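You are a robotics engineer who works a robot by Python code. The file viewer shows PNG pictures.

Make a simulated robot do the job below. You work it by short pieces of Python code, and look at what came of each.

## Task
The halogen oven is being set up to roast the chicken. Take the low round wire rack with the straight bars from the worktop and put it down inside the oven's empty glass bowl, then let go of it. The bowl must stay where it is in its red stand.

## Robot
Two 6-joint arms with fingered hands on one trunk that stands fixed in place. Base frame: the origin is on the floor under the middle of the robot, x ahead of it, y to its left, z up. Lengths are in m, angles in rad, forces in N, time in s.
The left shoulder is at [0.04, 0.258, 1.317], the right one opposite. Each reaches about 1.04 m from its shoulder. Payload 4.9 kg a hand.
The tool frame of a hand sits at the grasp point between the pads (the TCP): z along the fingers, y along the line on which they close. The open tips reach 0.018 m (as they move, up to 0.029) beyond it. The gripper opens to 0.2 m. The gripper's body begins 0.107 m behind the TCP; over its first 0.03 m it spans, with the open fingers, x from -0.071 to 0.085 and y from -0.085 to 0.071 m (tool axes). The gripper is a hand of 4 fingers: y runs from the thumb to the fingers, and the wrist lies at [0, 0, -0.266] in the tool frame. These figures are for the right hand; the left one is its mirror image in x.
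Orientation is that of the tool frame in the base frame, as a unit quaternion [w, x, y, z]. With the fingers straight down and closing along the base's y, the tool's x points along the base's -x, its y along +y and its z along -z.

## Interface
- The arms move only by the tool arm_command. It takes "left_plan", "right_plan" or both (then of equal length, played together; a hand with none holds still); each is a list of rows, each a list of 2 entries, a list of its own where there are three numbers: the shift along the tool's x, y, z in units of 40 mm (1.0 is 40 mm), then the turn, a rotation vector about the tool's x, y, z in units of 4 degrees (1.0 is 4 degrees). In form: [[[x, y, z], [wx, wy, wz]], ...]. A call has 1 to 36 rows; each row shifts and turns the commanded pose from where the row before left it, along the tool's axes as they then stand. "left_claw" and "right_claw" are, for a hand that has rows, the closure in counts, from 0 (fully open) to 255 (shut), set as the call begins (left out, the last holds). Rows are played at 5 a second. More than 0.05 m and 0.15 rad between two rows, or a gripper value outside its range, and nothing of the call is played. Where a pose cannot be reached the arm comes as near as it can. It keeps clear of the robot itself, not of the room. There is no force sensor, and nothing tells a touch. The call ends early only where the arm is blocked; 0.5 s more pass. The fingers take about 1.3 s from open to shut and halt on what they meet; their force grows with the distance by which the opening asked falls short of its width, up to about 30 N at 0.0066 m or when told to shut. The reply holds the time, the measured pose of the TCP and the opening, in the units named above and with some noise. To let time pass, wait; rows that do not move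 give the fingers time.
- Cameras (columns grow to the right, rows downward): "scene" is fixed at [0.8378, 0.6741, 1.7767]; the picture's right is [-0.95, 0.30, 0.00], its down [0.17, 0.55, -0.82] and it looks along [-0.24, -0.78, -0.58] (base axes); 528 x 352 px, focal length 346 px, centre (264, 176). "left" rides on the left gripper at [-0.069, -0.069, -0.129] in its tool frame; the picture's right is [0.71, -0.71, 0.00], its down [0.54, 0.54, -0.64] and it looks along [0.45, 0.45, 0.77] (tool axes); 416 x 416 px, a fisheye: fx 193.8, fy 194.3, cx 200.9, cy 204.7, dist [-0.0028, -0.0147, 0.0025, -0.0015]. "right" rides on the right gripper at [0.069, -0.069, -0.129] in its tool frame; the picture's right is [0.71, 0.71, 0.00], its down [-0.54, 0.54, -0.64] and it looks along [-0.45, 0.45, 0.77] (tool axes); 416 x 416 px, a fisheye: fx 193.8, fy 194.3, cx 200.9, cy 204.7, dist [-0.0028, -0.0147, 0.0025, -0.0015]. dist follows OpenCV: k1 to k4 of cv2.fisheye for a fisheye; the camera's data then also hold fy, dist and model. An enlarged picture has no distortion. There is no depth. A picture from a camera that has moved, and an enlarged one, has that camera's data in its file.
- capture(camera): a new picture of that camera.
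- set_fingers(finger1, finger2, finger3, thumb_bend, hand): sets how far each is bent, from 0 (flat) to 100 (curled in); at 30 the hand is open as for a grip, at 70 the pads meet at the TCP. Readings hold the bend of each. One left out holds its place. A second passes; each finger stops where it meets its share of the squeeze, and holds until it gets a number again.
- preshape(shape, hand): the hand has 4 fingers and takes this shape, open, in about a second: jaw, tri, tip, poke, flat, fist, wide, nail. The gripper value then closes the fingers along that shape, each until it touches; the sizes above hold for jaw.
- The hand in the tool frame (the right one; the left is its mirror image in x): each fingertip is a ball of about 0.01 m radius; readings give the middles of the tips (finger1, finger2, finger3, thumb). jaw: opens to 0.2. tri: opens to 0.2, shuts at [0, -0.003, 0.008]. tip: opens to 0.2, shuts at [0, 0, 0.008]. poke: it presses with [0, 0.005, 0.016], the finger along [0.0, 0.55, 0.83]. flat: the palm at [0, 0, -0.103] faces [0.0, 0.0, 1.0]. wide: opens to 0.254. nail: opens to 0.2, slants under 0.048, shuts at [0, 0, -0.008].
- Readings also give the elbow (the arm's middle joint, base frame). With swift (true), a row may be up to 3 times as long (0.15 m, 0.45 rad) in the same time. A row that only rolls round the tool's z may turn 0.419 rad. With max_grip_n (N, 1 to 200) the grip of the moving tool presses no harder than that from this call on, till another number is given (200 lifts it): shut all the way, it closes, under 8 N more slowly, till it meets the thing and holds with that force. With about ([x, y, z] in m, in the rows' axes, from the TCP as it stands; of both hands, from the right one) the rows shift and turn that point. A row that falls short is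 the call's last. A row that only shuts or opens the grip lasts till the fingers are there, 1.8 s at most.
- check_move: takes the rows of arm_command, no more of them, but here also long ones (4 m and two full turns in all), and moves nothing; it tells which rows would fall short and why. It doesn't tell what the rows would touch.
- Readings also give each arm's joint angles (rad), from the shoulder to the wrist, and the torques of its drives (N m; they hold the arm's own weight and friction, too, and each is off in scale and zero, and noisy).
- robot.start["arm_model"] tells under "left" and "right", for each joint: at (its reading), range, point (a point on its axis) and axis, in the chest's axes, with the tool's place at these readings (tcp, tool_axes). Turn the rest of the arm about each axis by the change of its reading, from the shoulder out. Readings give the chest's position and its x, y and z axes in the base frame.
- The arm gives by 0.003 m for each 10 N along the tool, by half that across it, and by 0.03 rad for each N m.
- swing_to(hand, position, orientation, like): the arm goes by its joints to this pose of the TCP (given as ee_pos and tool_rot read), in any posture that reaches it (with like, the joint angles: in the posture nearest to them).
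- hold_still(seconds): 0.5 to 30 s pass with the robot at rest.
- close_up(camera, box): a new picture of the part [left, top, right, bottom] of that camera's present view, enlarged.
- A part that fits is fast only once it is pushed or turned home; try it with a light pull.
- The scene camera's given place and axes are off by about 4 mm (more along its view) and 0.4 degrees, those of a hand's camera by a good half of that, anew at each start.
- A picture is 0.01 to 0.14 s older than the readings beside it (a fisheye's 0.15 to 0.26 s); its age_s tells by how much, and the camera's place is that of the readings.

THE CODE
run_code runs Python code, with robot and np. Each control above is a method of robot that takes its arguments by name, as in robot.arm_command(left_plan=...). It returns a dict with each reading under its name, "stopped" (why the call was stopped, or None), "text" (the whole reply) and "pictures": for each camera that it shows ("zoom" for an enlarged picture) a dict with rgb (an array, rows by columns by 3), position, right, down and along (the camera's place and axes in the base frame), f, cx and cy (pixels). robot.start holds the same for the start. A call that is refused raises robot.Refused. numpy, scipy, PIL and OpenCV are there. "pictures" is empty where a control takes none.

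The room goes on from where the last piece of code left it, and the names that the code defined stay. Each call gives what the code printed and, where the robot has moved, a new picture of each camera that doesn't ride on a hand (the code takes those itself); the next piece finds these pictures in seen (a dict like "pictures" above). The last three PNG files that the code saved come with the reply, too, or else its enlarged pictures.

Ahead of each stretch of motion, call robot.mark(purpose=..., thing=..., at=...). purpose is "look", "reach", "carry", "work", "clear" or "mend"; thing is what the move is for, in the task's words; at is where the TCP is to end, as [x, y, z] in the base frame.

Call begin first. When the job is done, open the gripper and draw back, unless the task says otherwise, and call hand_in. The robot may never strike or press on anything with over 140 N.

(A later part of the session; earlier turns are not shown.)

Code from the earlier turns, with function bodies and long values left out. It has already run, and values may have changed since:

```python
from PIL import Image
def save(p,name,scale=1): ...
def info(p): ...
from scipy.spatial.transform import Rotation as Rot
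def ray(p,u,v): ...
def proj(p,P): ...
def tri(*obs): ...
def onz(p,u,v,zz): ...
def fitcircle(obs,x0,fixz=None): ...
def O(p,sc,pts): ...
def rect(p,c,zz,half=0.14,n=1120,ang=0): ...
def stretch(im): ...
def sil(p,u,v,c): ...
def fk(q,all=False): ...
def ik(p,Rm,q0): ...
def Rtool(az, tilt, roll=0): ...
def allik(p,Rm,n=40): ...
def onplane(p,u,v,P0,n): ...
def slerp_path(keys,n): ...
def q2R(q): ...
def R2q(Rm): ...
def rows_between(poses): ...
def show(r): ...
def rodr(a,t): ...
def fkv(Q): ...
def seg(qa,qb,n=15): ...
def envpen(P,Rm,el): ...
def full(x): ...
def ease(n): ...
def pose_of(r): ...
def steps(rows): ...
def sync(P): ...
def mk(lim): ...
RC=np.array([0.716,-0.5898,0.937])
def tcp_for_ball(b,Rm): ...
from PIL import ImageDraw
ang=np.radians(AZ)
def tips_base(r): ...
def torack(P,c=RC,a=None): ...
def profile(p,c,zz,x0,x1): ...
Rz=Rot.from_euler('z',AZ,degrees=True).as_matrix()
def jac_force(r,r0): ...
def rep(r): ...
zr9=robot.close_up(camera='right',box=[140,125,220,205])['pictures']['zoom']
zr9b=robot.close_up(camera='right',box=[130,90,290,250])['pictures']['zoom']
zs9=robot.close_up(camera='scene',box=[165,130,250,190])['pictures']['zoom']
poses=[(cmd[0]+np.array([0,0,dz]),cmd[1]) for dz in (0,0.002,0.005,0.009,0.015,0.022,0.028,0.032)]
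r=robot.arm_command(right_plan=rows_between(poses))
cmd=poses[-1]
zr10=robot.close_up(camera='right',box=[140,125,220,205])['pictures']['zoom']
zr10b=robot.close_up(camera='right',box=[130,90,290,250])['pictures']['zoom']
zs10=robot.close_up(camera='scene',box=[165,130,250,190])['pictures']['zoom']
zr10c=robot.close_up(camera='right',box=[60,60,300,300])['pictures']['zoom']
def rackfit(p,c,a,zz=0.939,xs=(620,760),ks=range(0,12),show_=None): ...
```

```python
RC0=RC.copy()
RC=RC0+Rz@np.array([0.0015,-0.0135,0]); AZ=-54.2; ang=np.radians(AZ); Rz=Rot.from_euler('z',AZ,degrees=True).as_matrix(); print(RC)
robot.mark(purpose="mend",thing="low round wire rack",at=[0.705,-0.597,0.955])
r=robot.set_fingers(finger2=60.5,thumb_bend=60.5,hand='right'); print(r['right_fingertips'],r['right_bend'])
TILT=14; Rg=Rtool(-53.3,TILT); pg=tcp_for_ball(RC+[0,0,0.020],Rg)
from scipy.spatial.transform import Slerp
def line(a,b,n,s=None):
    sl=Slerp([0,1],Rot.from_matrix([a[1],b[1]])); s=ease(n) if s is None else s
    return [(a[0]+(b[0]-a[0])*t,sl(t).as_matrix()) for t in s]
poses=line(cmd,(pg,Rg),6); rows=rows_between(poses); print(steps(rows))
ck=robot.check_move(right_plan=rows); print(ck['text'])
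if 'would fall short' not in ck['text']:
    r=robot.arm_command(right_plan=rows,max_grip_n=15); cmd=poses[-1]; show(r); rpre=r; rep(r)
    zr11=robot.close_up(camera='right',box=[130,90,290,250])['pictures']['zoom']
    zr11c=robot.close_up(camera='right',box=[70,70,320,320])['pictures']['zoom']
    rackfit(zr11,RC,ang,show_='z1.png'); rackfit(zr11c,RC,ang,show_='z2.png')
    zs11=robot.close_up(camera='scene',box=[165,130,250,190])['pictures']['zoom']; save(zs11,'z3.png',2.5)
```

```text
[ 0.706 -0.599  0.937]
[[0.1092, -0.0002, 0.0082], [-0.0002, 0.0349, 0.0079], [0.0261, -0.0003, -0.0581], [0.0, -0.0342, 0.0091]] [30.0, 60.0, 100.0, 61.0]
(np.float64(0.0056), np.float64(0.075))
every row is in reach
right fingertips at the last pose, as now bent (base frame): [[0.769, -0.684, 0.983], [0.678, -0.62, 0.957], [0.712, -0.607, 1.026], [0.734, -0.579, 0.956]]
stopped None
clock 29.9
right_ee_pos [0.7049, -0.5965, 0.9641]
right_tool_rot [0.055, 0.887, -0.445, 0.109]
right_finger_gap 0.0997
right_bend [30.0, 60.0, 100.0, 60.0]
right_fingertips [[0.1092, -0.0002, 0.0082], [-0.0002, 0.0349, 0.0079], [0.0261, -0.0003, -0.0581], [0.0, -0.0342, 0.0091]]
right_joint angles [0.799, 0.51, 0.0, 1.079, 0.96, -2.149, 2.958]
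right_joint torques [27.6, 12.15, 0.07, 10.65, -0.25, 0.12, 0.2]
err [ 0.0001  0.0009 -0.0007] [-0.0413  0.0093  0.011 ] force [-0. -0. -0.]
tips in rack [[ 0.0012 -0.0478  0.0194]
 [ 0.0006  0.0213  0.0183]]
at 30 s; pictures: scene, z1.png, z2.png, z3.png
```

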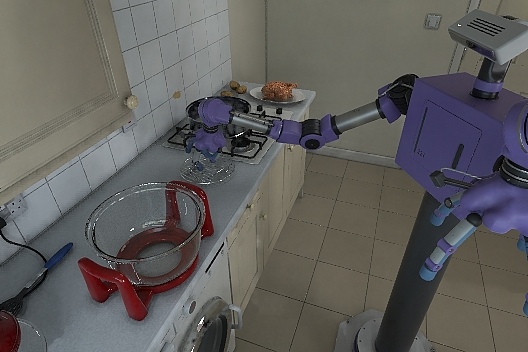

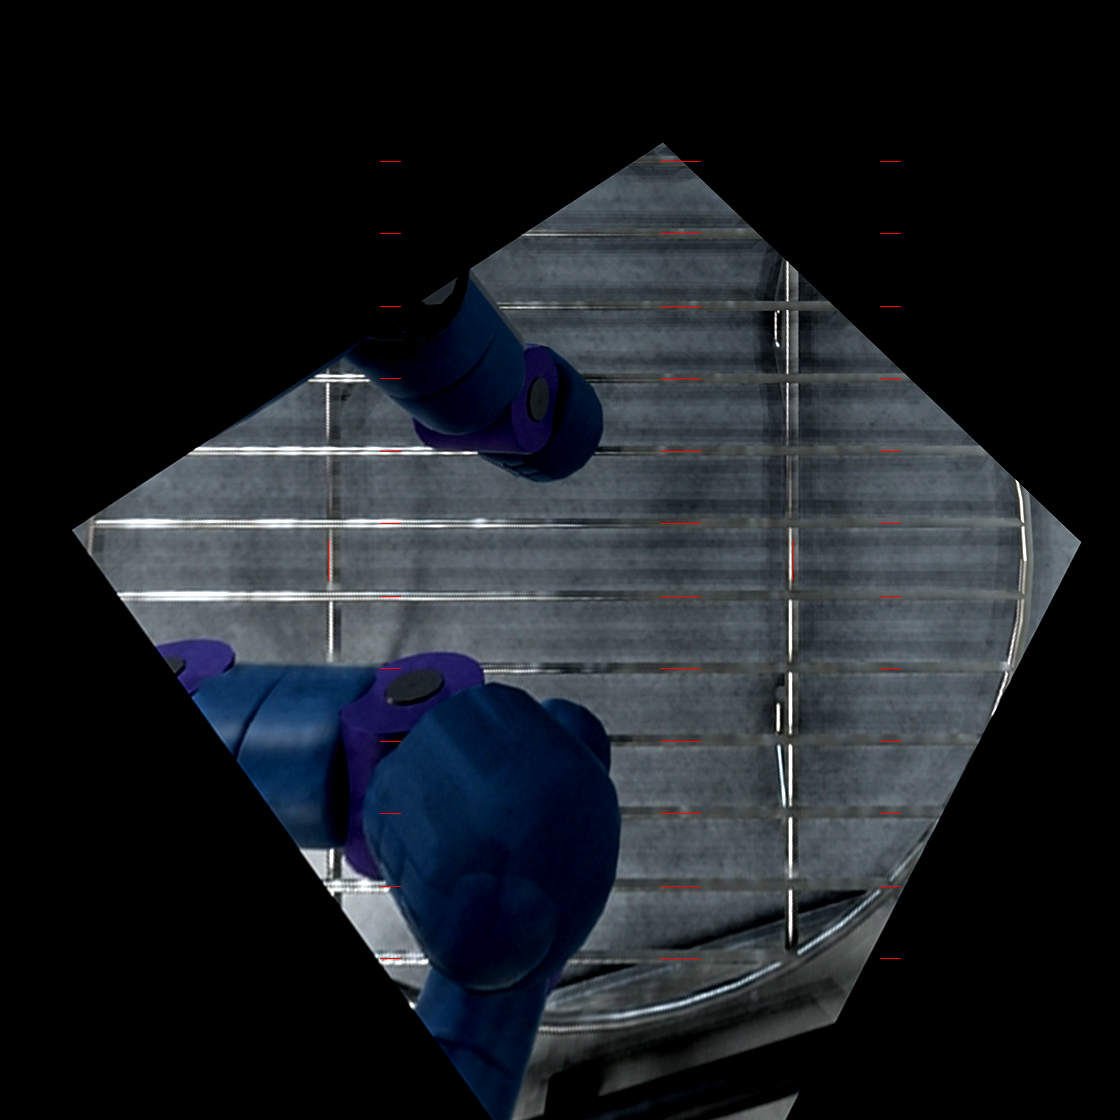

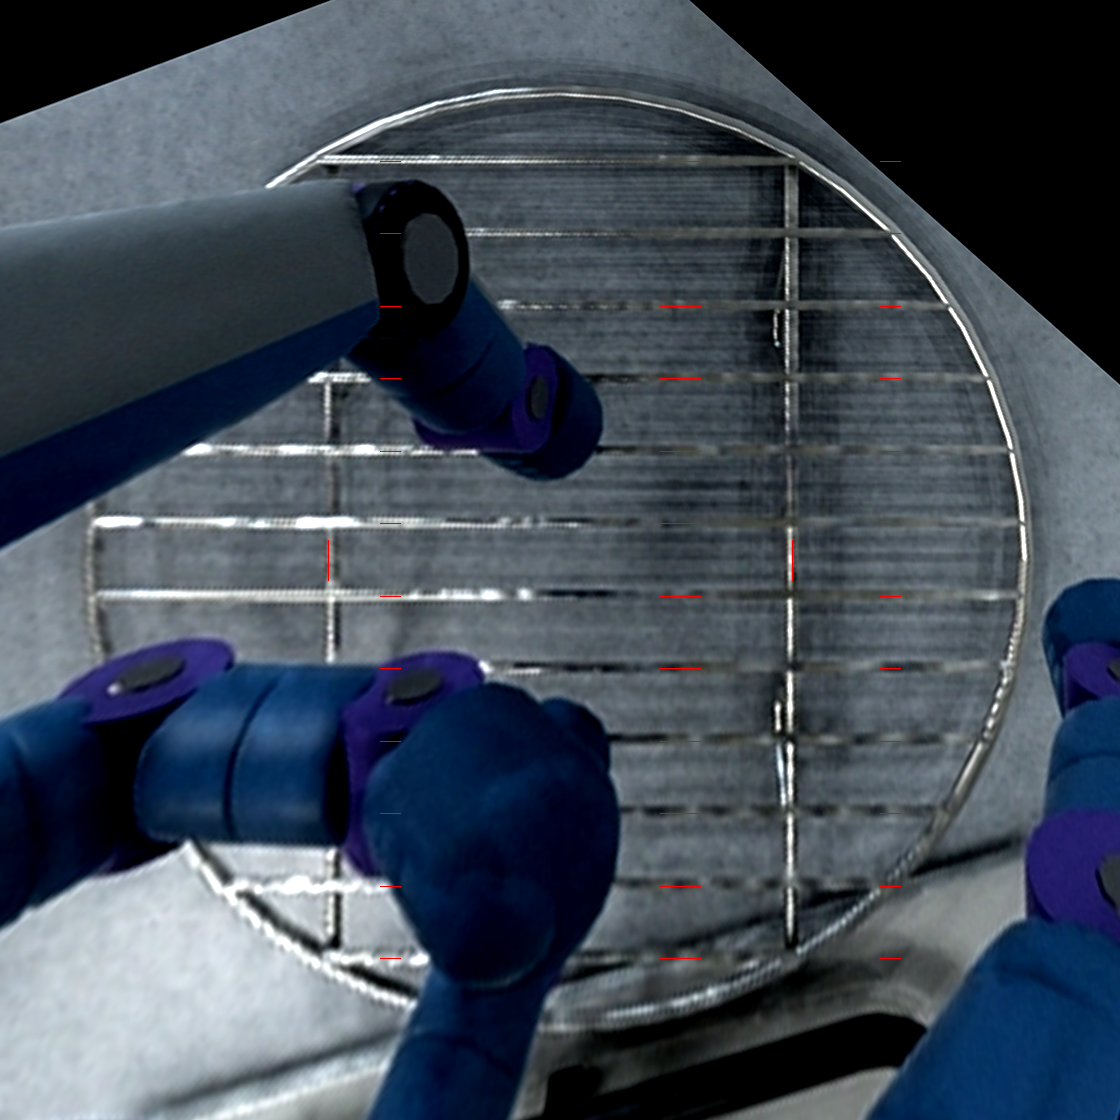

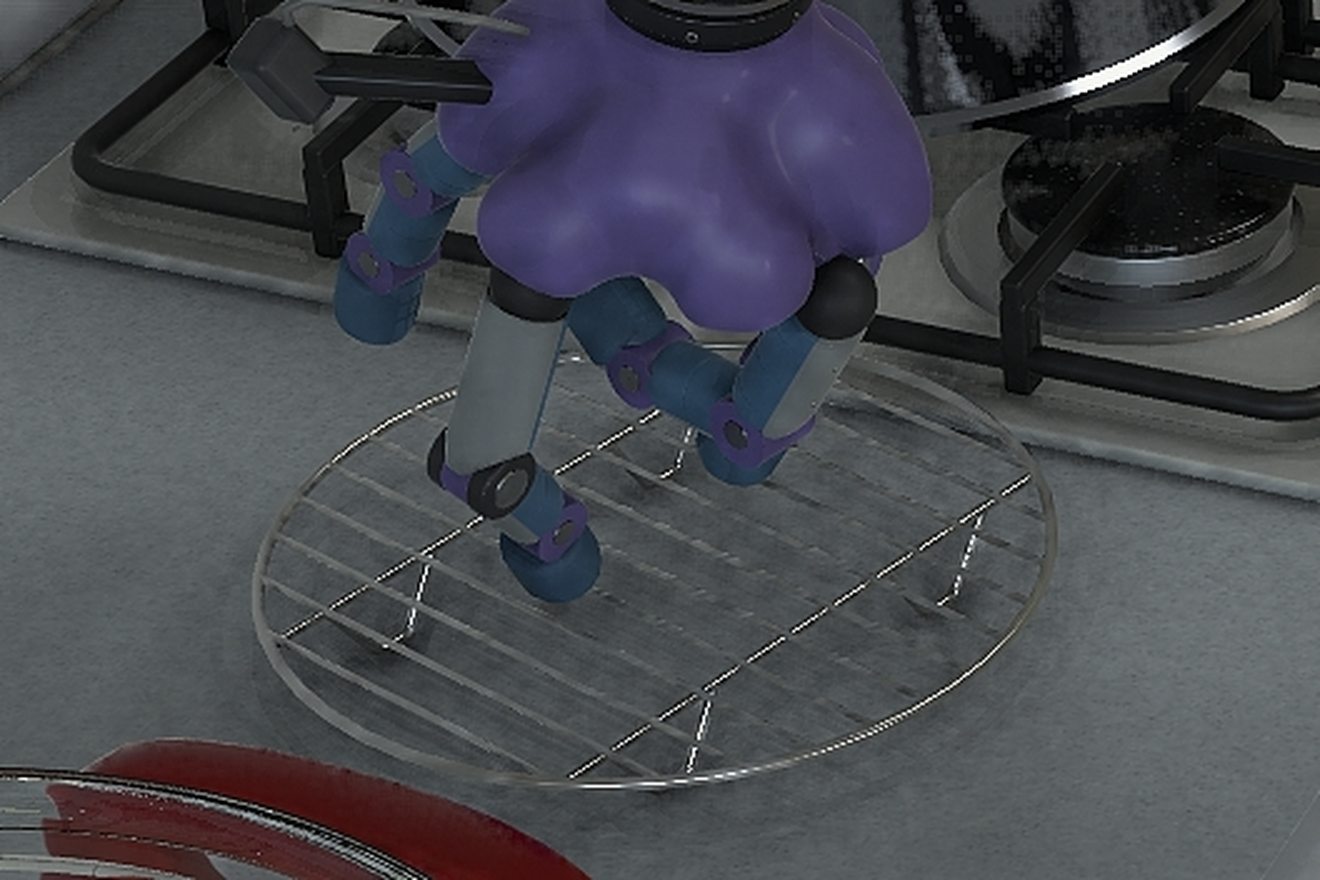

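```python
def torack(P,c=None,a=None):
    a=ang if a is None else a; c=RC if c is None else c
    return (np.atleast_2d(P)-c)@Rot.from_euler('z',a).as_matrix()
tb=torack(tips_base(r))[[1,3]].mean(0); print(tb)
dlt=Rz@(np.array([0.0,0.0,0.0118])-tb); dlt[:2]=0
poses=[(cmd[0]+dlt*a,cmd[1]) for a in (0,0.55,1)]
r=robot.arm_command(right_plan=rows_between(poses)); cmd=poses[-1]; print(r['right_fingertips'],r['right_bend']); rep(r)
r=robot.set_fingers(finger2=65.5,thumb_bend=65.5,hand='right'); print(r['right_fingertips'],r['right_bend']); rep(r)
zr12=robot.close_up(camera='right',box=[130,90,290,250])['pictures']['zoom']; rackfit(zr12,RC,ang,show_='z1.png')
zs12=robot.close_up(camera='scene',box=[183,150,223,176])['pictures']['zoom']; save(zs12,'z2.png',2.5)
```

```text
[-0.0007  0.0002  0.0188]
[[0.1092, -0.0002, 0.0082], [-0.0002, 0.0349, 0.0079], [0.0261, -0.0003, -0.0581], [0.0, -0.0342, 0.0091]] [30.0, 60.0, 100.0, 60.0]
err [-0.0005 -0.0008 -0.0005] [-0.0923 -0.0924  0.0173] force [ 1.7 -1.1  0. ]
tips in rack [[ 0.0007 -0.0358  0.0125]
 [ 0.      0.0333  0.0114]]
[[0.1092, -0.0002, 0.0082], [0.0014, 0.0301, 0.01], [0.0261, -0.0003, -0.0581], [-0.0004, -0.0131, 0.0024]] [30.0, 61.0, 100.0, 66.0]
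err [-0.0008  0.0001  0.0003] [-0.3336  0.156  -0.128 ] force [ 0.6 -1.8  2.8]
tips in rack [[ 0.0017 -0.0307  0.0118]
 [-0.0025  0.0125  0.0185]]
at 32 s; pictures: scene, z1.png, z2.png
```

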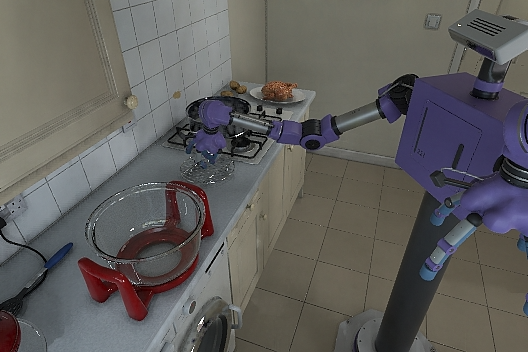

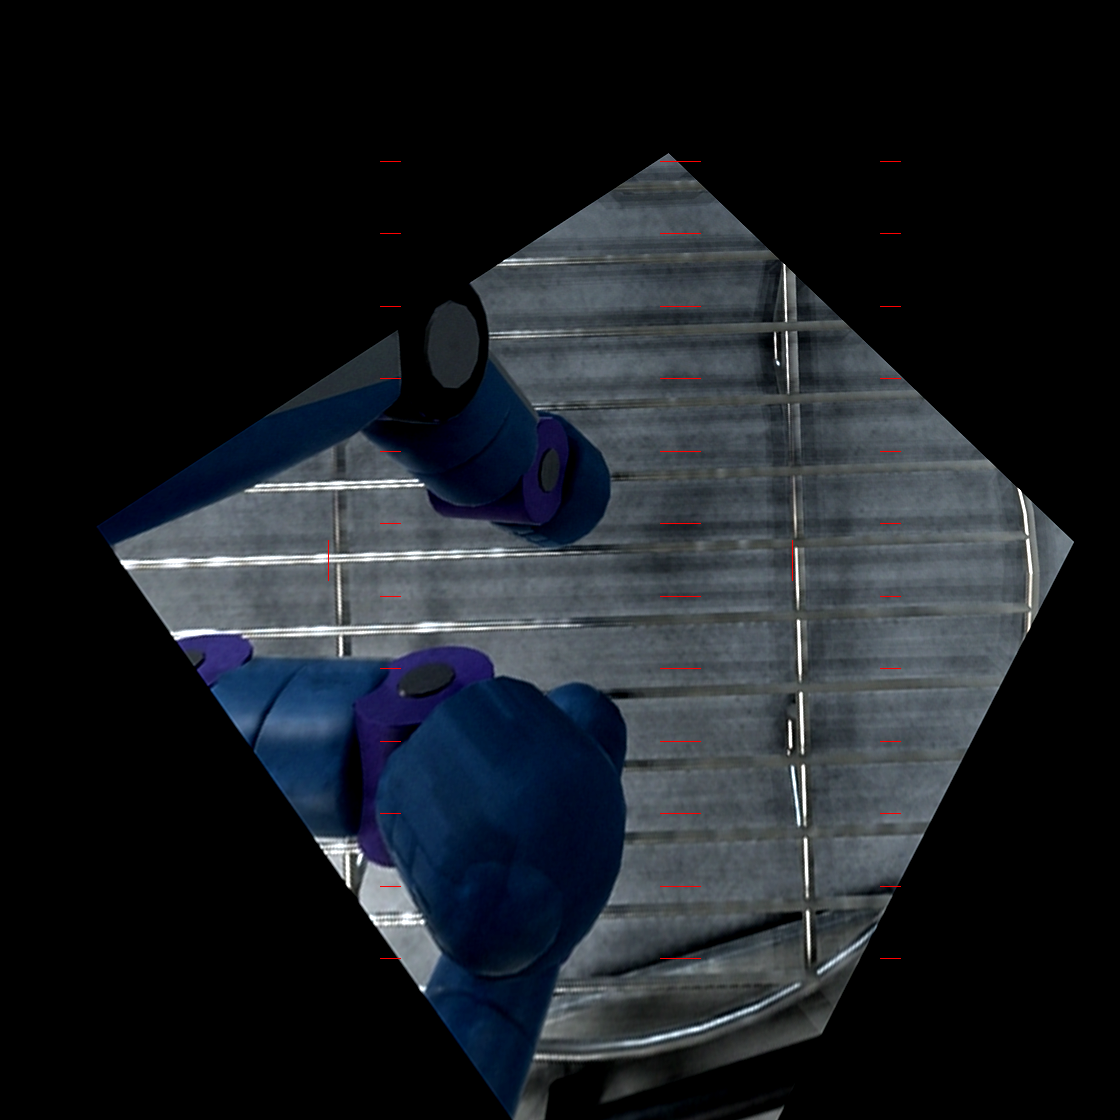

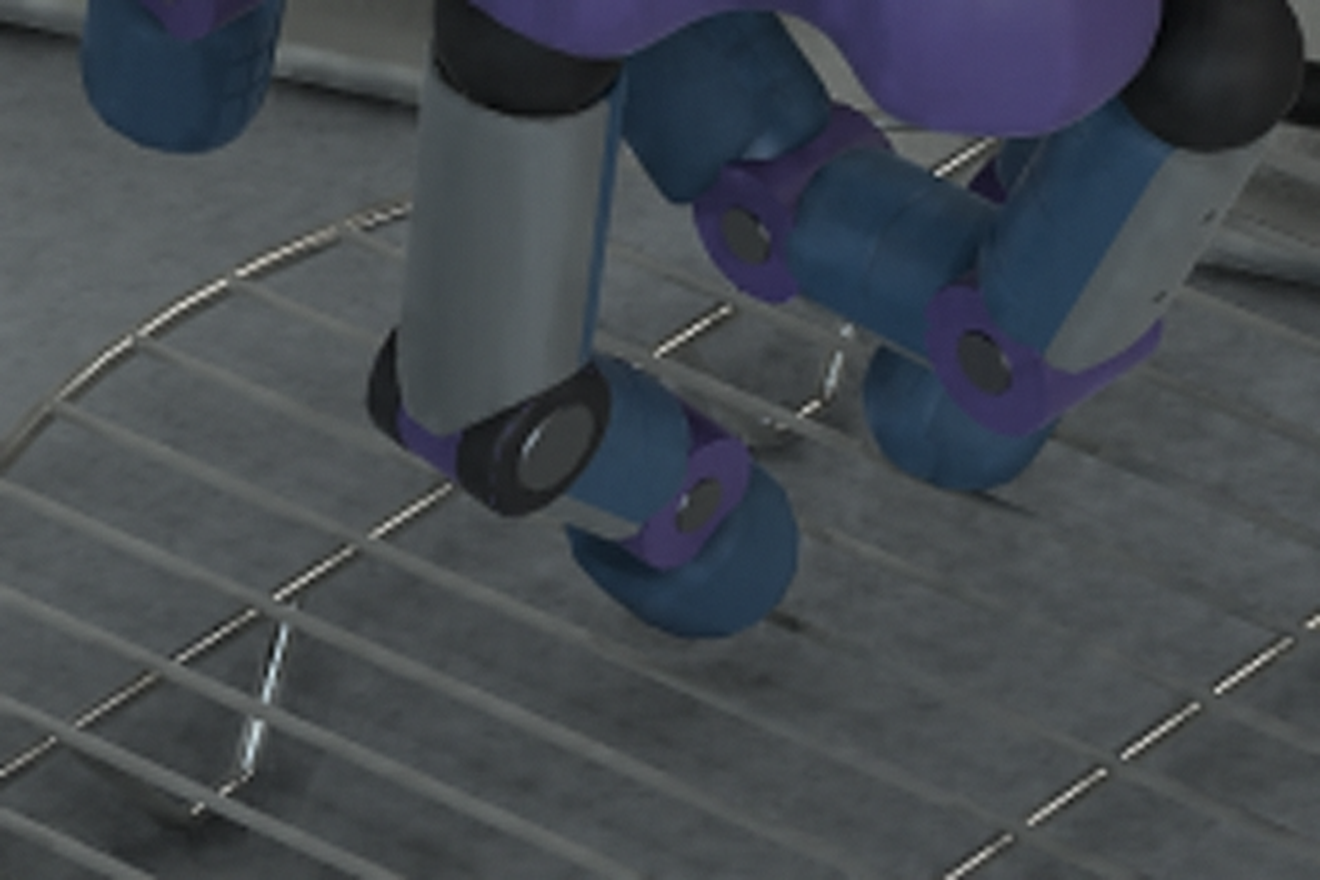

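```python
r=robot.hold_still(seconds=0.5); print(r['right_fingertips'],r['right_bend']); rep(r)
zr13=robot.close_up(camera='right',box=[130,90,290,250])['pictures']['zoom']; rackfit(zr13,RC,ang,show_='z1.png')
zs13=robot.close_up(camera='scene',box=[180,145,240,185])['pictures']['zoom']; save(zs13,'z2.png',2.5)
zr13d=robot.close_up(camera='right',box=[160,145,260,245])['pictures']['zoom']; save(zr13d,'z3.png',2.5)
```

```text
[[0.1092, -0.0002, 0.0082], [0.0009, 0.0264, 0.0102], [0.0261, -0.0003, -0.0581], [0.0, -0.0225, 0.0065]] [30.0, 62.0, 100.0, 65.0]
err [-0.0006  0.0004  0.0003] [-0.3462  0.1623 -0.0264] force [-0.1 -1.3  3.3]
tips in rack [[ 0.0011 -0.0267  0.0115]
 [-0.0014  0.0222  0.0146]]
at 33 s; pictures: scene, z1.png, z2.png, z3.png
```

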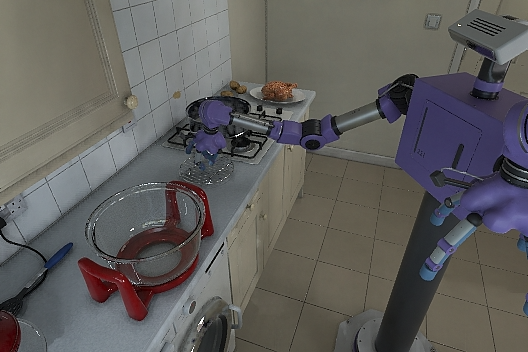

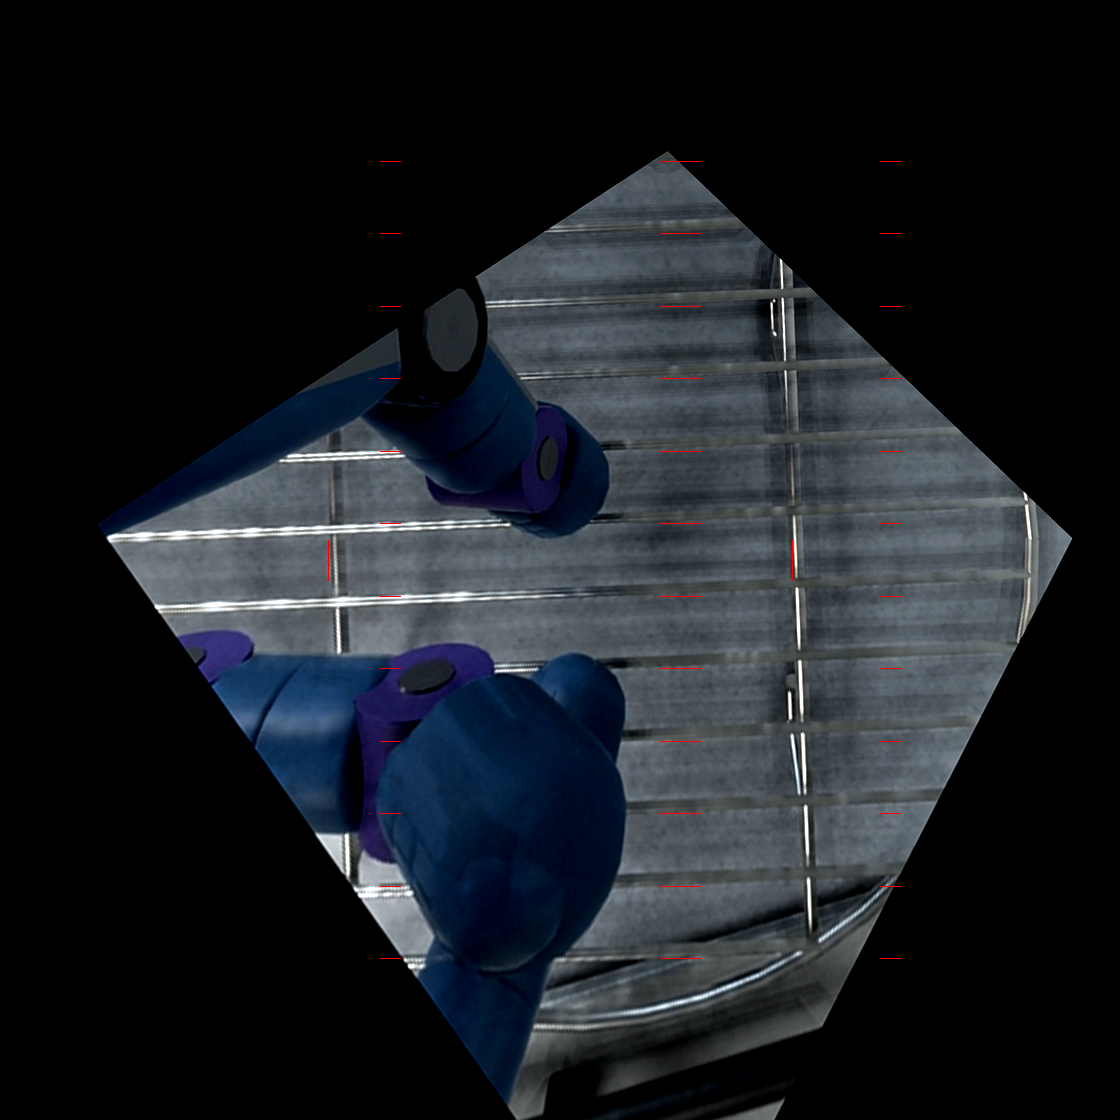

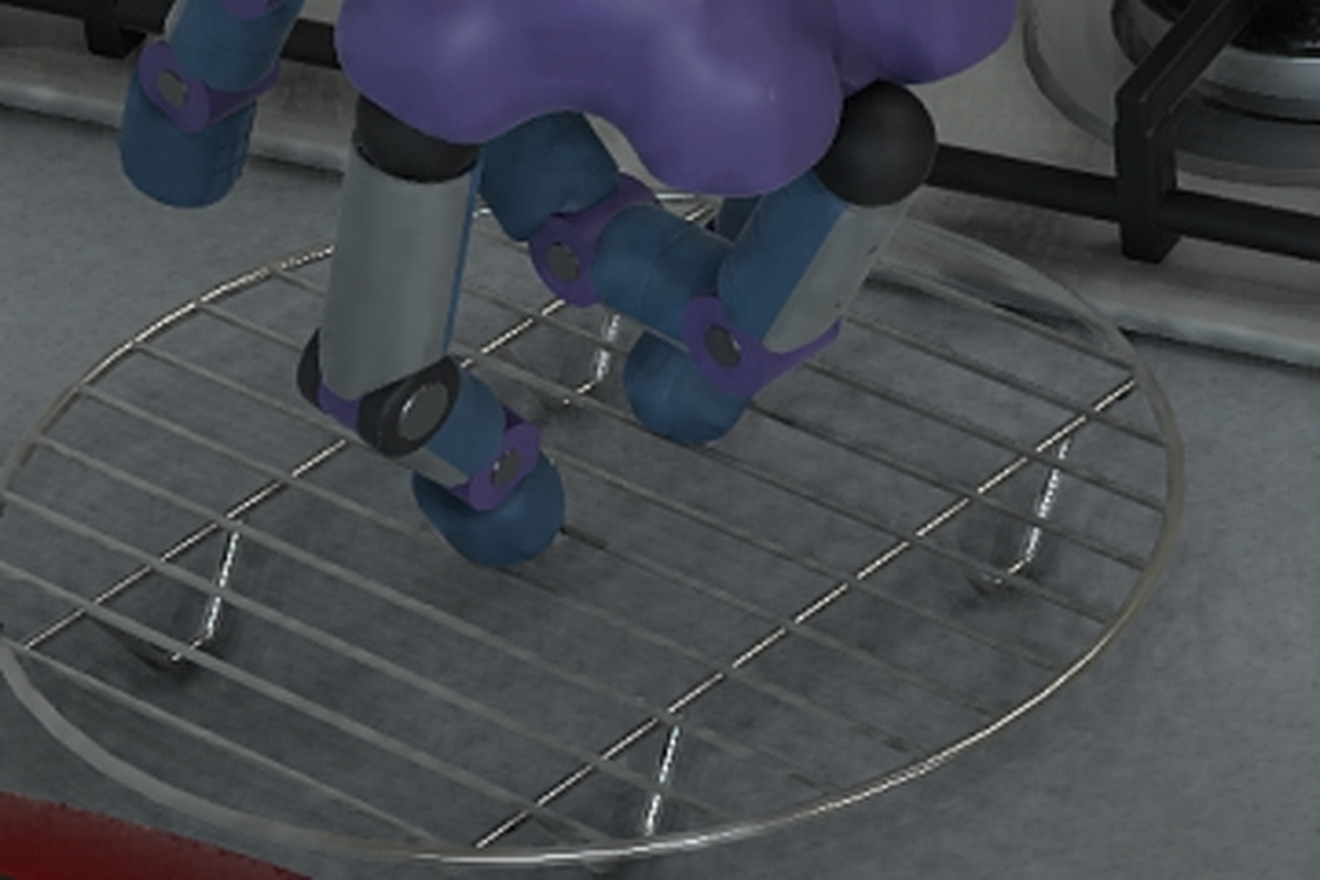

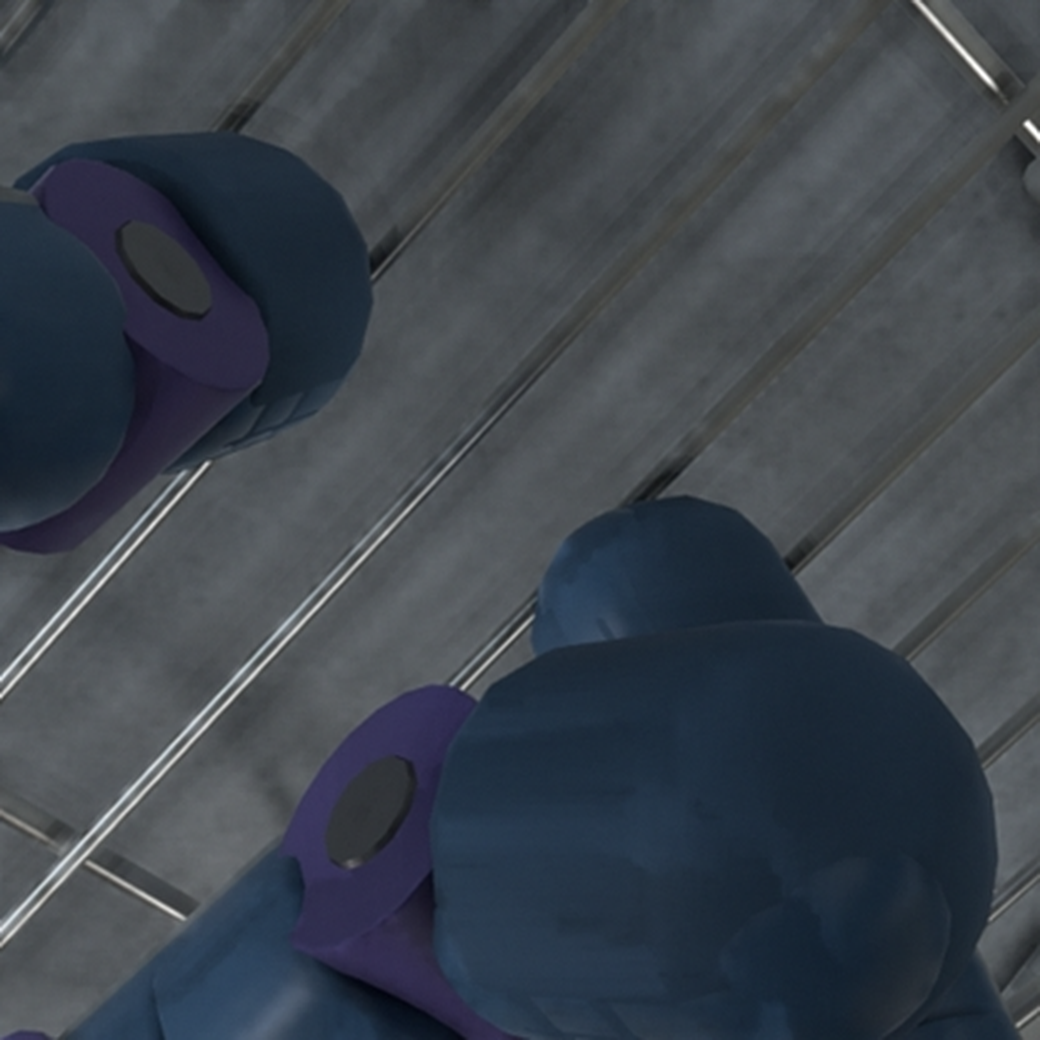

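```python
RC=RC+Rz@np.array([0.002,0.001,0]); AZ=-52.1; ang=np.radians(AZ); Rz=Rot.from_euler('z',AZ,degrees=True).as_matrix()
robot.mark(purpose="mend",thing="low round wire rack",at=[0.706,-0.597,0.952])
up=(tcp_for_ball(RC+[0,0,0.0185],Rtool(AZ,TILT)),Rtool(AZ,TILT))
poses=line(cmd,up,2)
r=robot.arm_command(right_plan=rows_between(poses)); cmd=poses[-1]
r=robot.set_fingers(finger2=60.5,thumb_bend=60.5,hand='right'); print(r['right_fingertips'],r['right_bend']); rep(r)
zr14=robot.close_up(camera='right',box=[130,90,290,250])['pictures']['zoom']; rackfit(zr14,RC,ang,show_='z1.png')
```

```text
[[0.1092, -0.0002, 0.0082], [-0.0001, 0.0316, 0.0082], [0.0261, -0.0003, -0.0581], [0.0004, -0.0351, 0.0078]] [30.0, 61.0, 100.0, 60.0]
err [ 0.0005  0.0008 -0.0002] [-0.1362  0.1329  0.0828] force [ 0.9 -0.8 -0.1]
tips in rack [[-0.0003 -0.0307  0.0182]
 [-0.      0.036   0.0185]]
at 35 s; pictures: scene, z1.png
```

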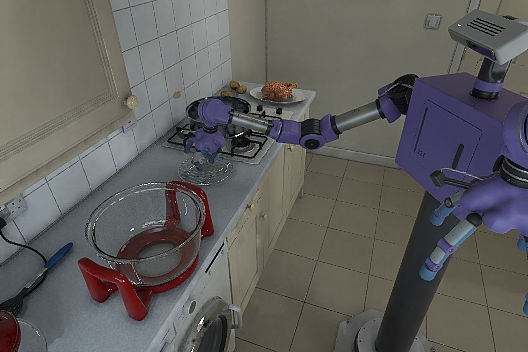

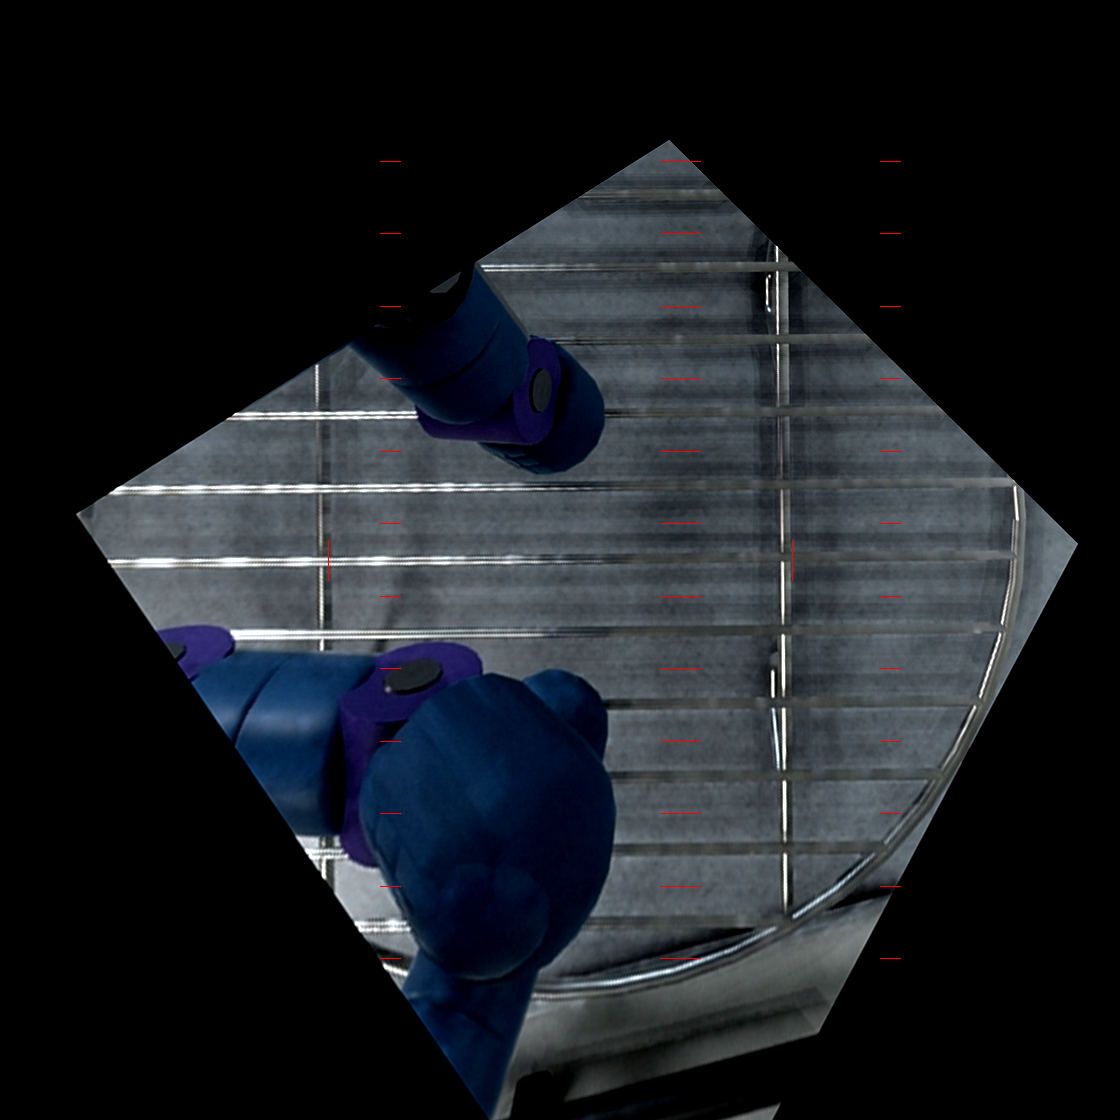

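```python
RC=RC+Rz@np.array([-0.002,0.0091,0]); AZ=-51.6; ang=np.radians(AZ); Rz=Rot.from_euler('z',AZ,degrees=True).as_matrix()
tb=torack(tips_base(r))[[1,3]].mean(0); print(tb)
dlt=Rz@(np.array([0.0,0.0005,0.0065])-tb)
poses=[(cmd[0]+dlt*np.array([a,a,b]),cmd[1]) for a,b in [(0,0),(0.6,0.05),(1,0.3),(1,0.7),(1,1)]]
r=robot.arm_command(right_plan=rows_between(poses)); cmd=poses[-1]; print(r['right_fingertips'],r['right_bend']); rep(r)
zr15=robot.close_up(camera='right',box=[130,90,290,250])['pictures']['zoom']; rackfit(zr15,RC,ang,show_='z1.png')
zs15=robot.close_up(camera='scene',box=[180,145,240,185])['pictures']['zoom']; save(zs15,'z2.png',2.5)
```

```text
[ 0.0018 -0.0065  0.0184]
[[0.1092, -0.0002, 0.0082], [-0.0005, 0.0346, 0.0079], [0.0261, -0.0003, -0.0581], [0.0004, -0.0351, 0.0078]] [30.0, 60.0, 100.0, 60.0]
err [ 0.0001 -0.0001  0.0004] [-0.1362  0.1329  0.0828] force [1.  0.5 2.9]
tips in rack [[-0.0004 -0.0367  0.0071]
 [ 0.0009  0.033   0.0072]]
at 36 s; pictures: scene, z1.png, z2.png
```

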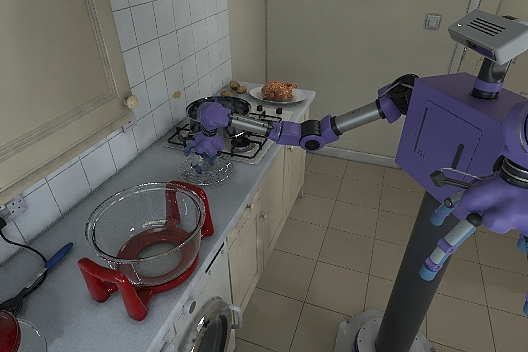

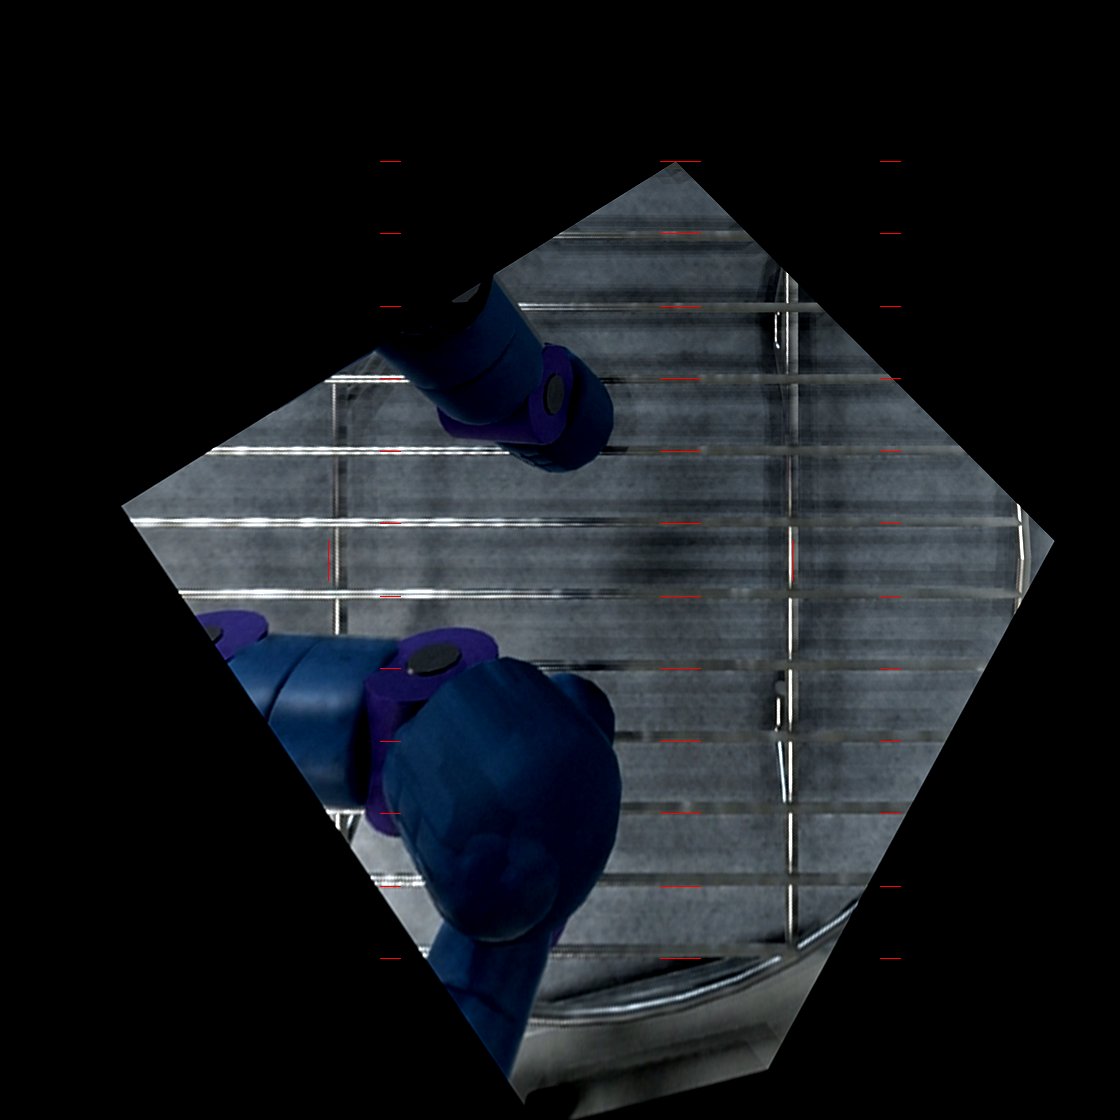

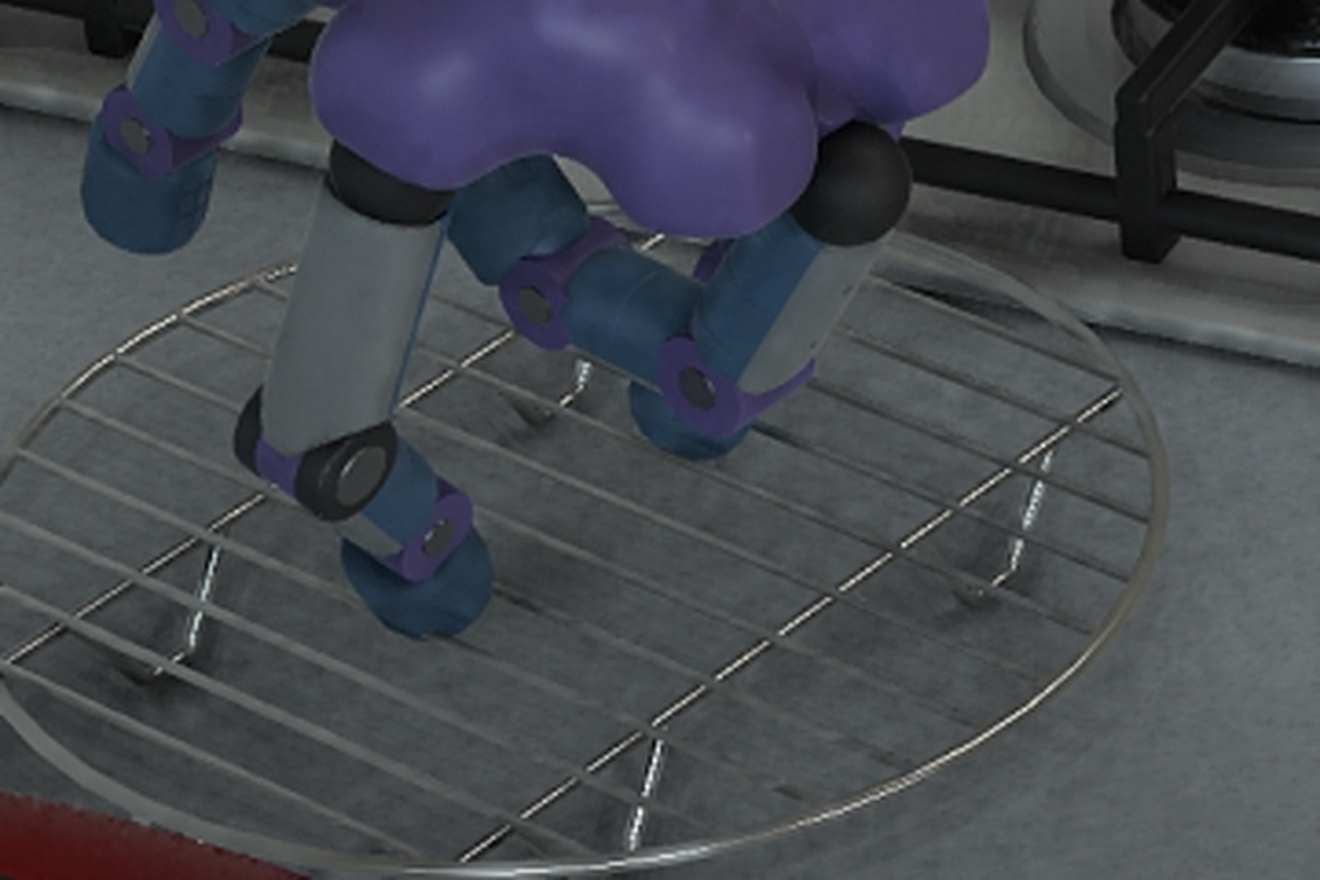

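```python
poses=[cmd,(cmd[0]+np.array([0,0,0.0032]),cmd[1])]
r=robot.arm_command(right_plan=rows_between(poses),max_grip_n=5); cmd=poses[-1]; print(r['right_fingertips'],r['right_bend']); rep(r)
r=robot.set_fingers(finger2=66,thumb_bend=66,hand='right'); print(r['right_fingertips'],r['right_bend']); rep(r)
zr16=robot.close_up(camera='right',box=[130,90,290,250])['pictures']['zoom']; rackfit(zr16,RC,ang,show_='z1.png')
```

```text
[[0.1092, -0.0002, 0.0082], [-0.0005, 0.0346, 0.0079], [0.0261, -0.0003, -0.0581], [0.0004, -0.0351, 0.0078]] [30.0, 60.0, 100.0, 60.0]
err [-0.0002 -0.0007  0.0007] [-0.1362  0.1329  0.0828] force [ 0.1 -0.6  0.5]
tips in rack [[-0.0001 -0.0373  0.0106]
 [ 0.0012  0.0324  0.0107]]
[[0.1092, -0.0002, 0.0082], [0.0003, 0.0332, 0.0085], [0.0261, -0.0003, -0.0581], [-0.0002, -0.0318, 0.0099]] [30.0, 61.0, 100.0, 62.0]
err [ 0.0014 -0.0006 -0.0002] [-0.1735  0.0246 -0.0132] force [2.  0.1 2.1]
tips in rack [[ 0.0017 -0.0346  0.0093]
 [ 0.0021  0.0304  0.0077]]
at 38 s; pictures: scene, z1.png
```

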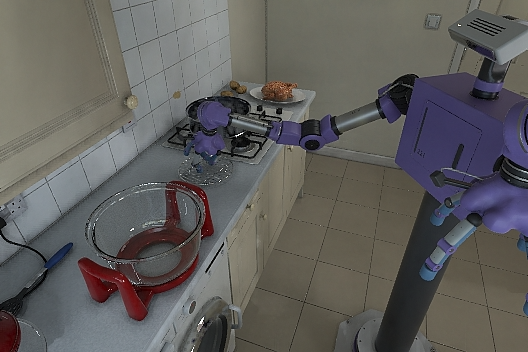

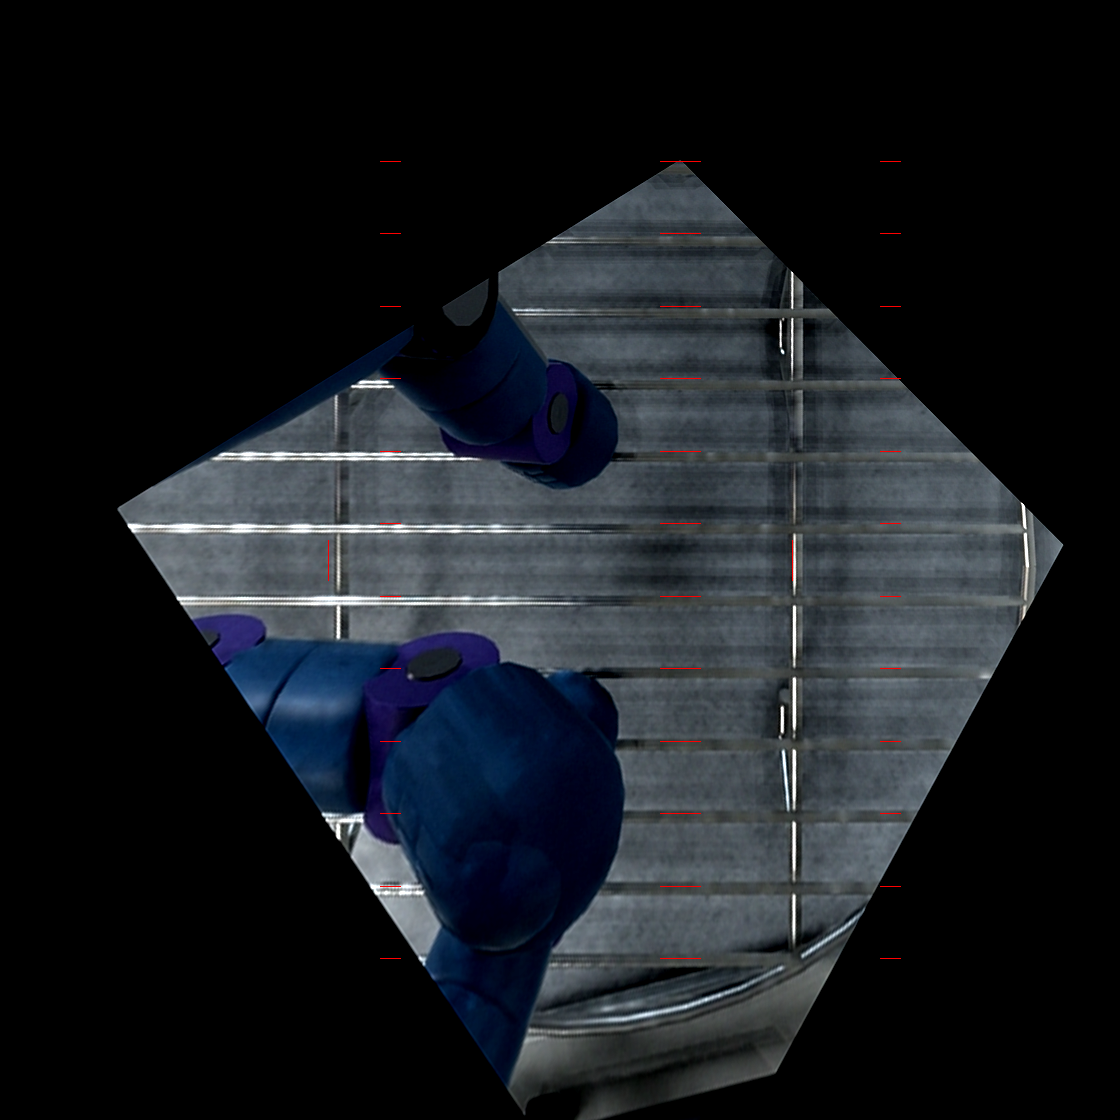

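```python
poses=[cmd,(cmd[0]+np.array([0,0,0.0022]),cmd[1])]
r=robot.arm_command(right_plan=rows_between(poses),max_grip_n=8); cmd=poses[-1]; print(r['right_fingertips'],r['right_bend']); rep(r)
r=robot.set_fingers(finger2=66,thumb_bend=65,hand='right'); print(r['right_fingertips'],r['right_bend']); rep(r)
zr17=robot.close_up(camera='right',box=[130,90,290,250])['pictures']['zoom']; rackfit(zr17,RC,ang,show_='z1.png')
```

```text
[[0.1092, -0.0002, 0.0082], [0.0003, 0.0327, 0.0084], [0.0261, -0.0003, -0.0581], [-0.0001, -0.0293, 0.0084]] [30.0, 61.0, 100.0, 62.0]
err [ 0.     -0.0016 -0.0009] [-0.1236  0.1267 -0.0194] force [ 1.7 -1.5  0.1]
tips in rack [[ 0.0015 -0.0358  0.0109]
 [ 0.0017  0.0262  0.0106]]
[[0.1092, -0.0002, 0.0082], [0.0003, 0.0333, 0.0099], [0.0261, -0.0003, -0.0581], [-0.0002, -0.0228, 0.0098]] [30.0, 60.0, 100.0, 65.0]
err [ 0.0004 -0.0006  0.0015] [-0.1735  0.0246 -0.0132] force [ 1.9 -1.7  3.4]
tips in rack [[ 0.0014 -0.0355  0.0118]
 [ 0.0014  0.0206  0.0117]]
at 40 s; pictures: scene, z1.png
```

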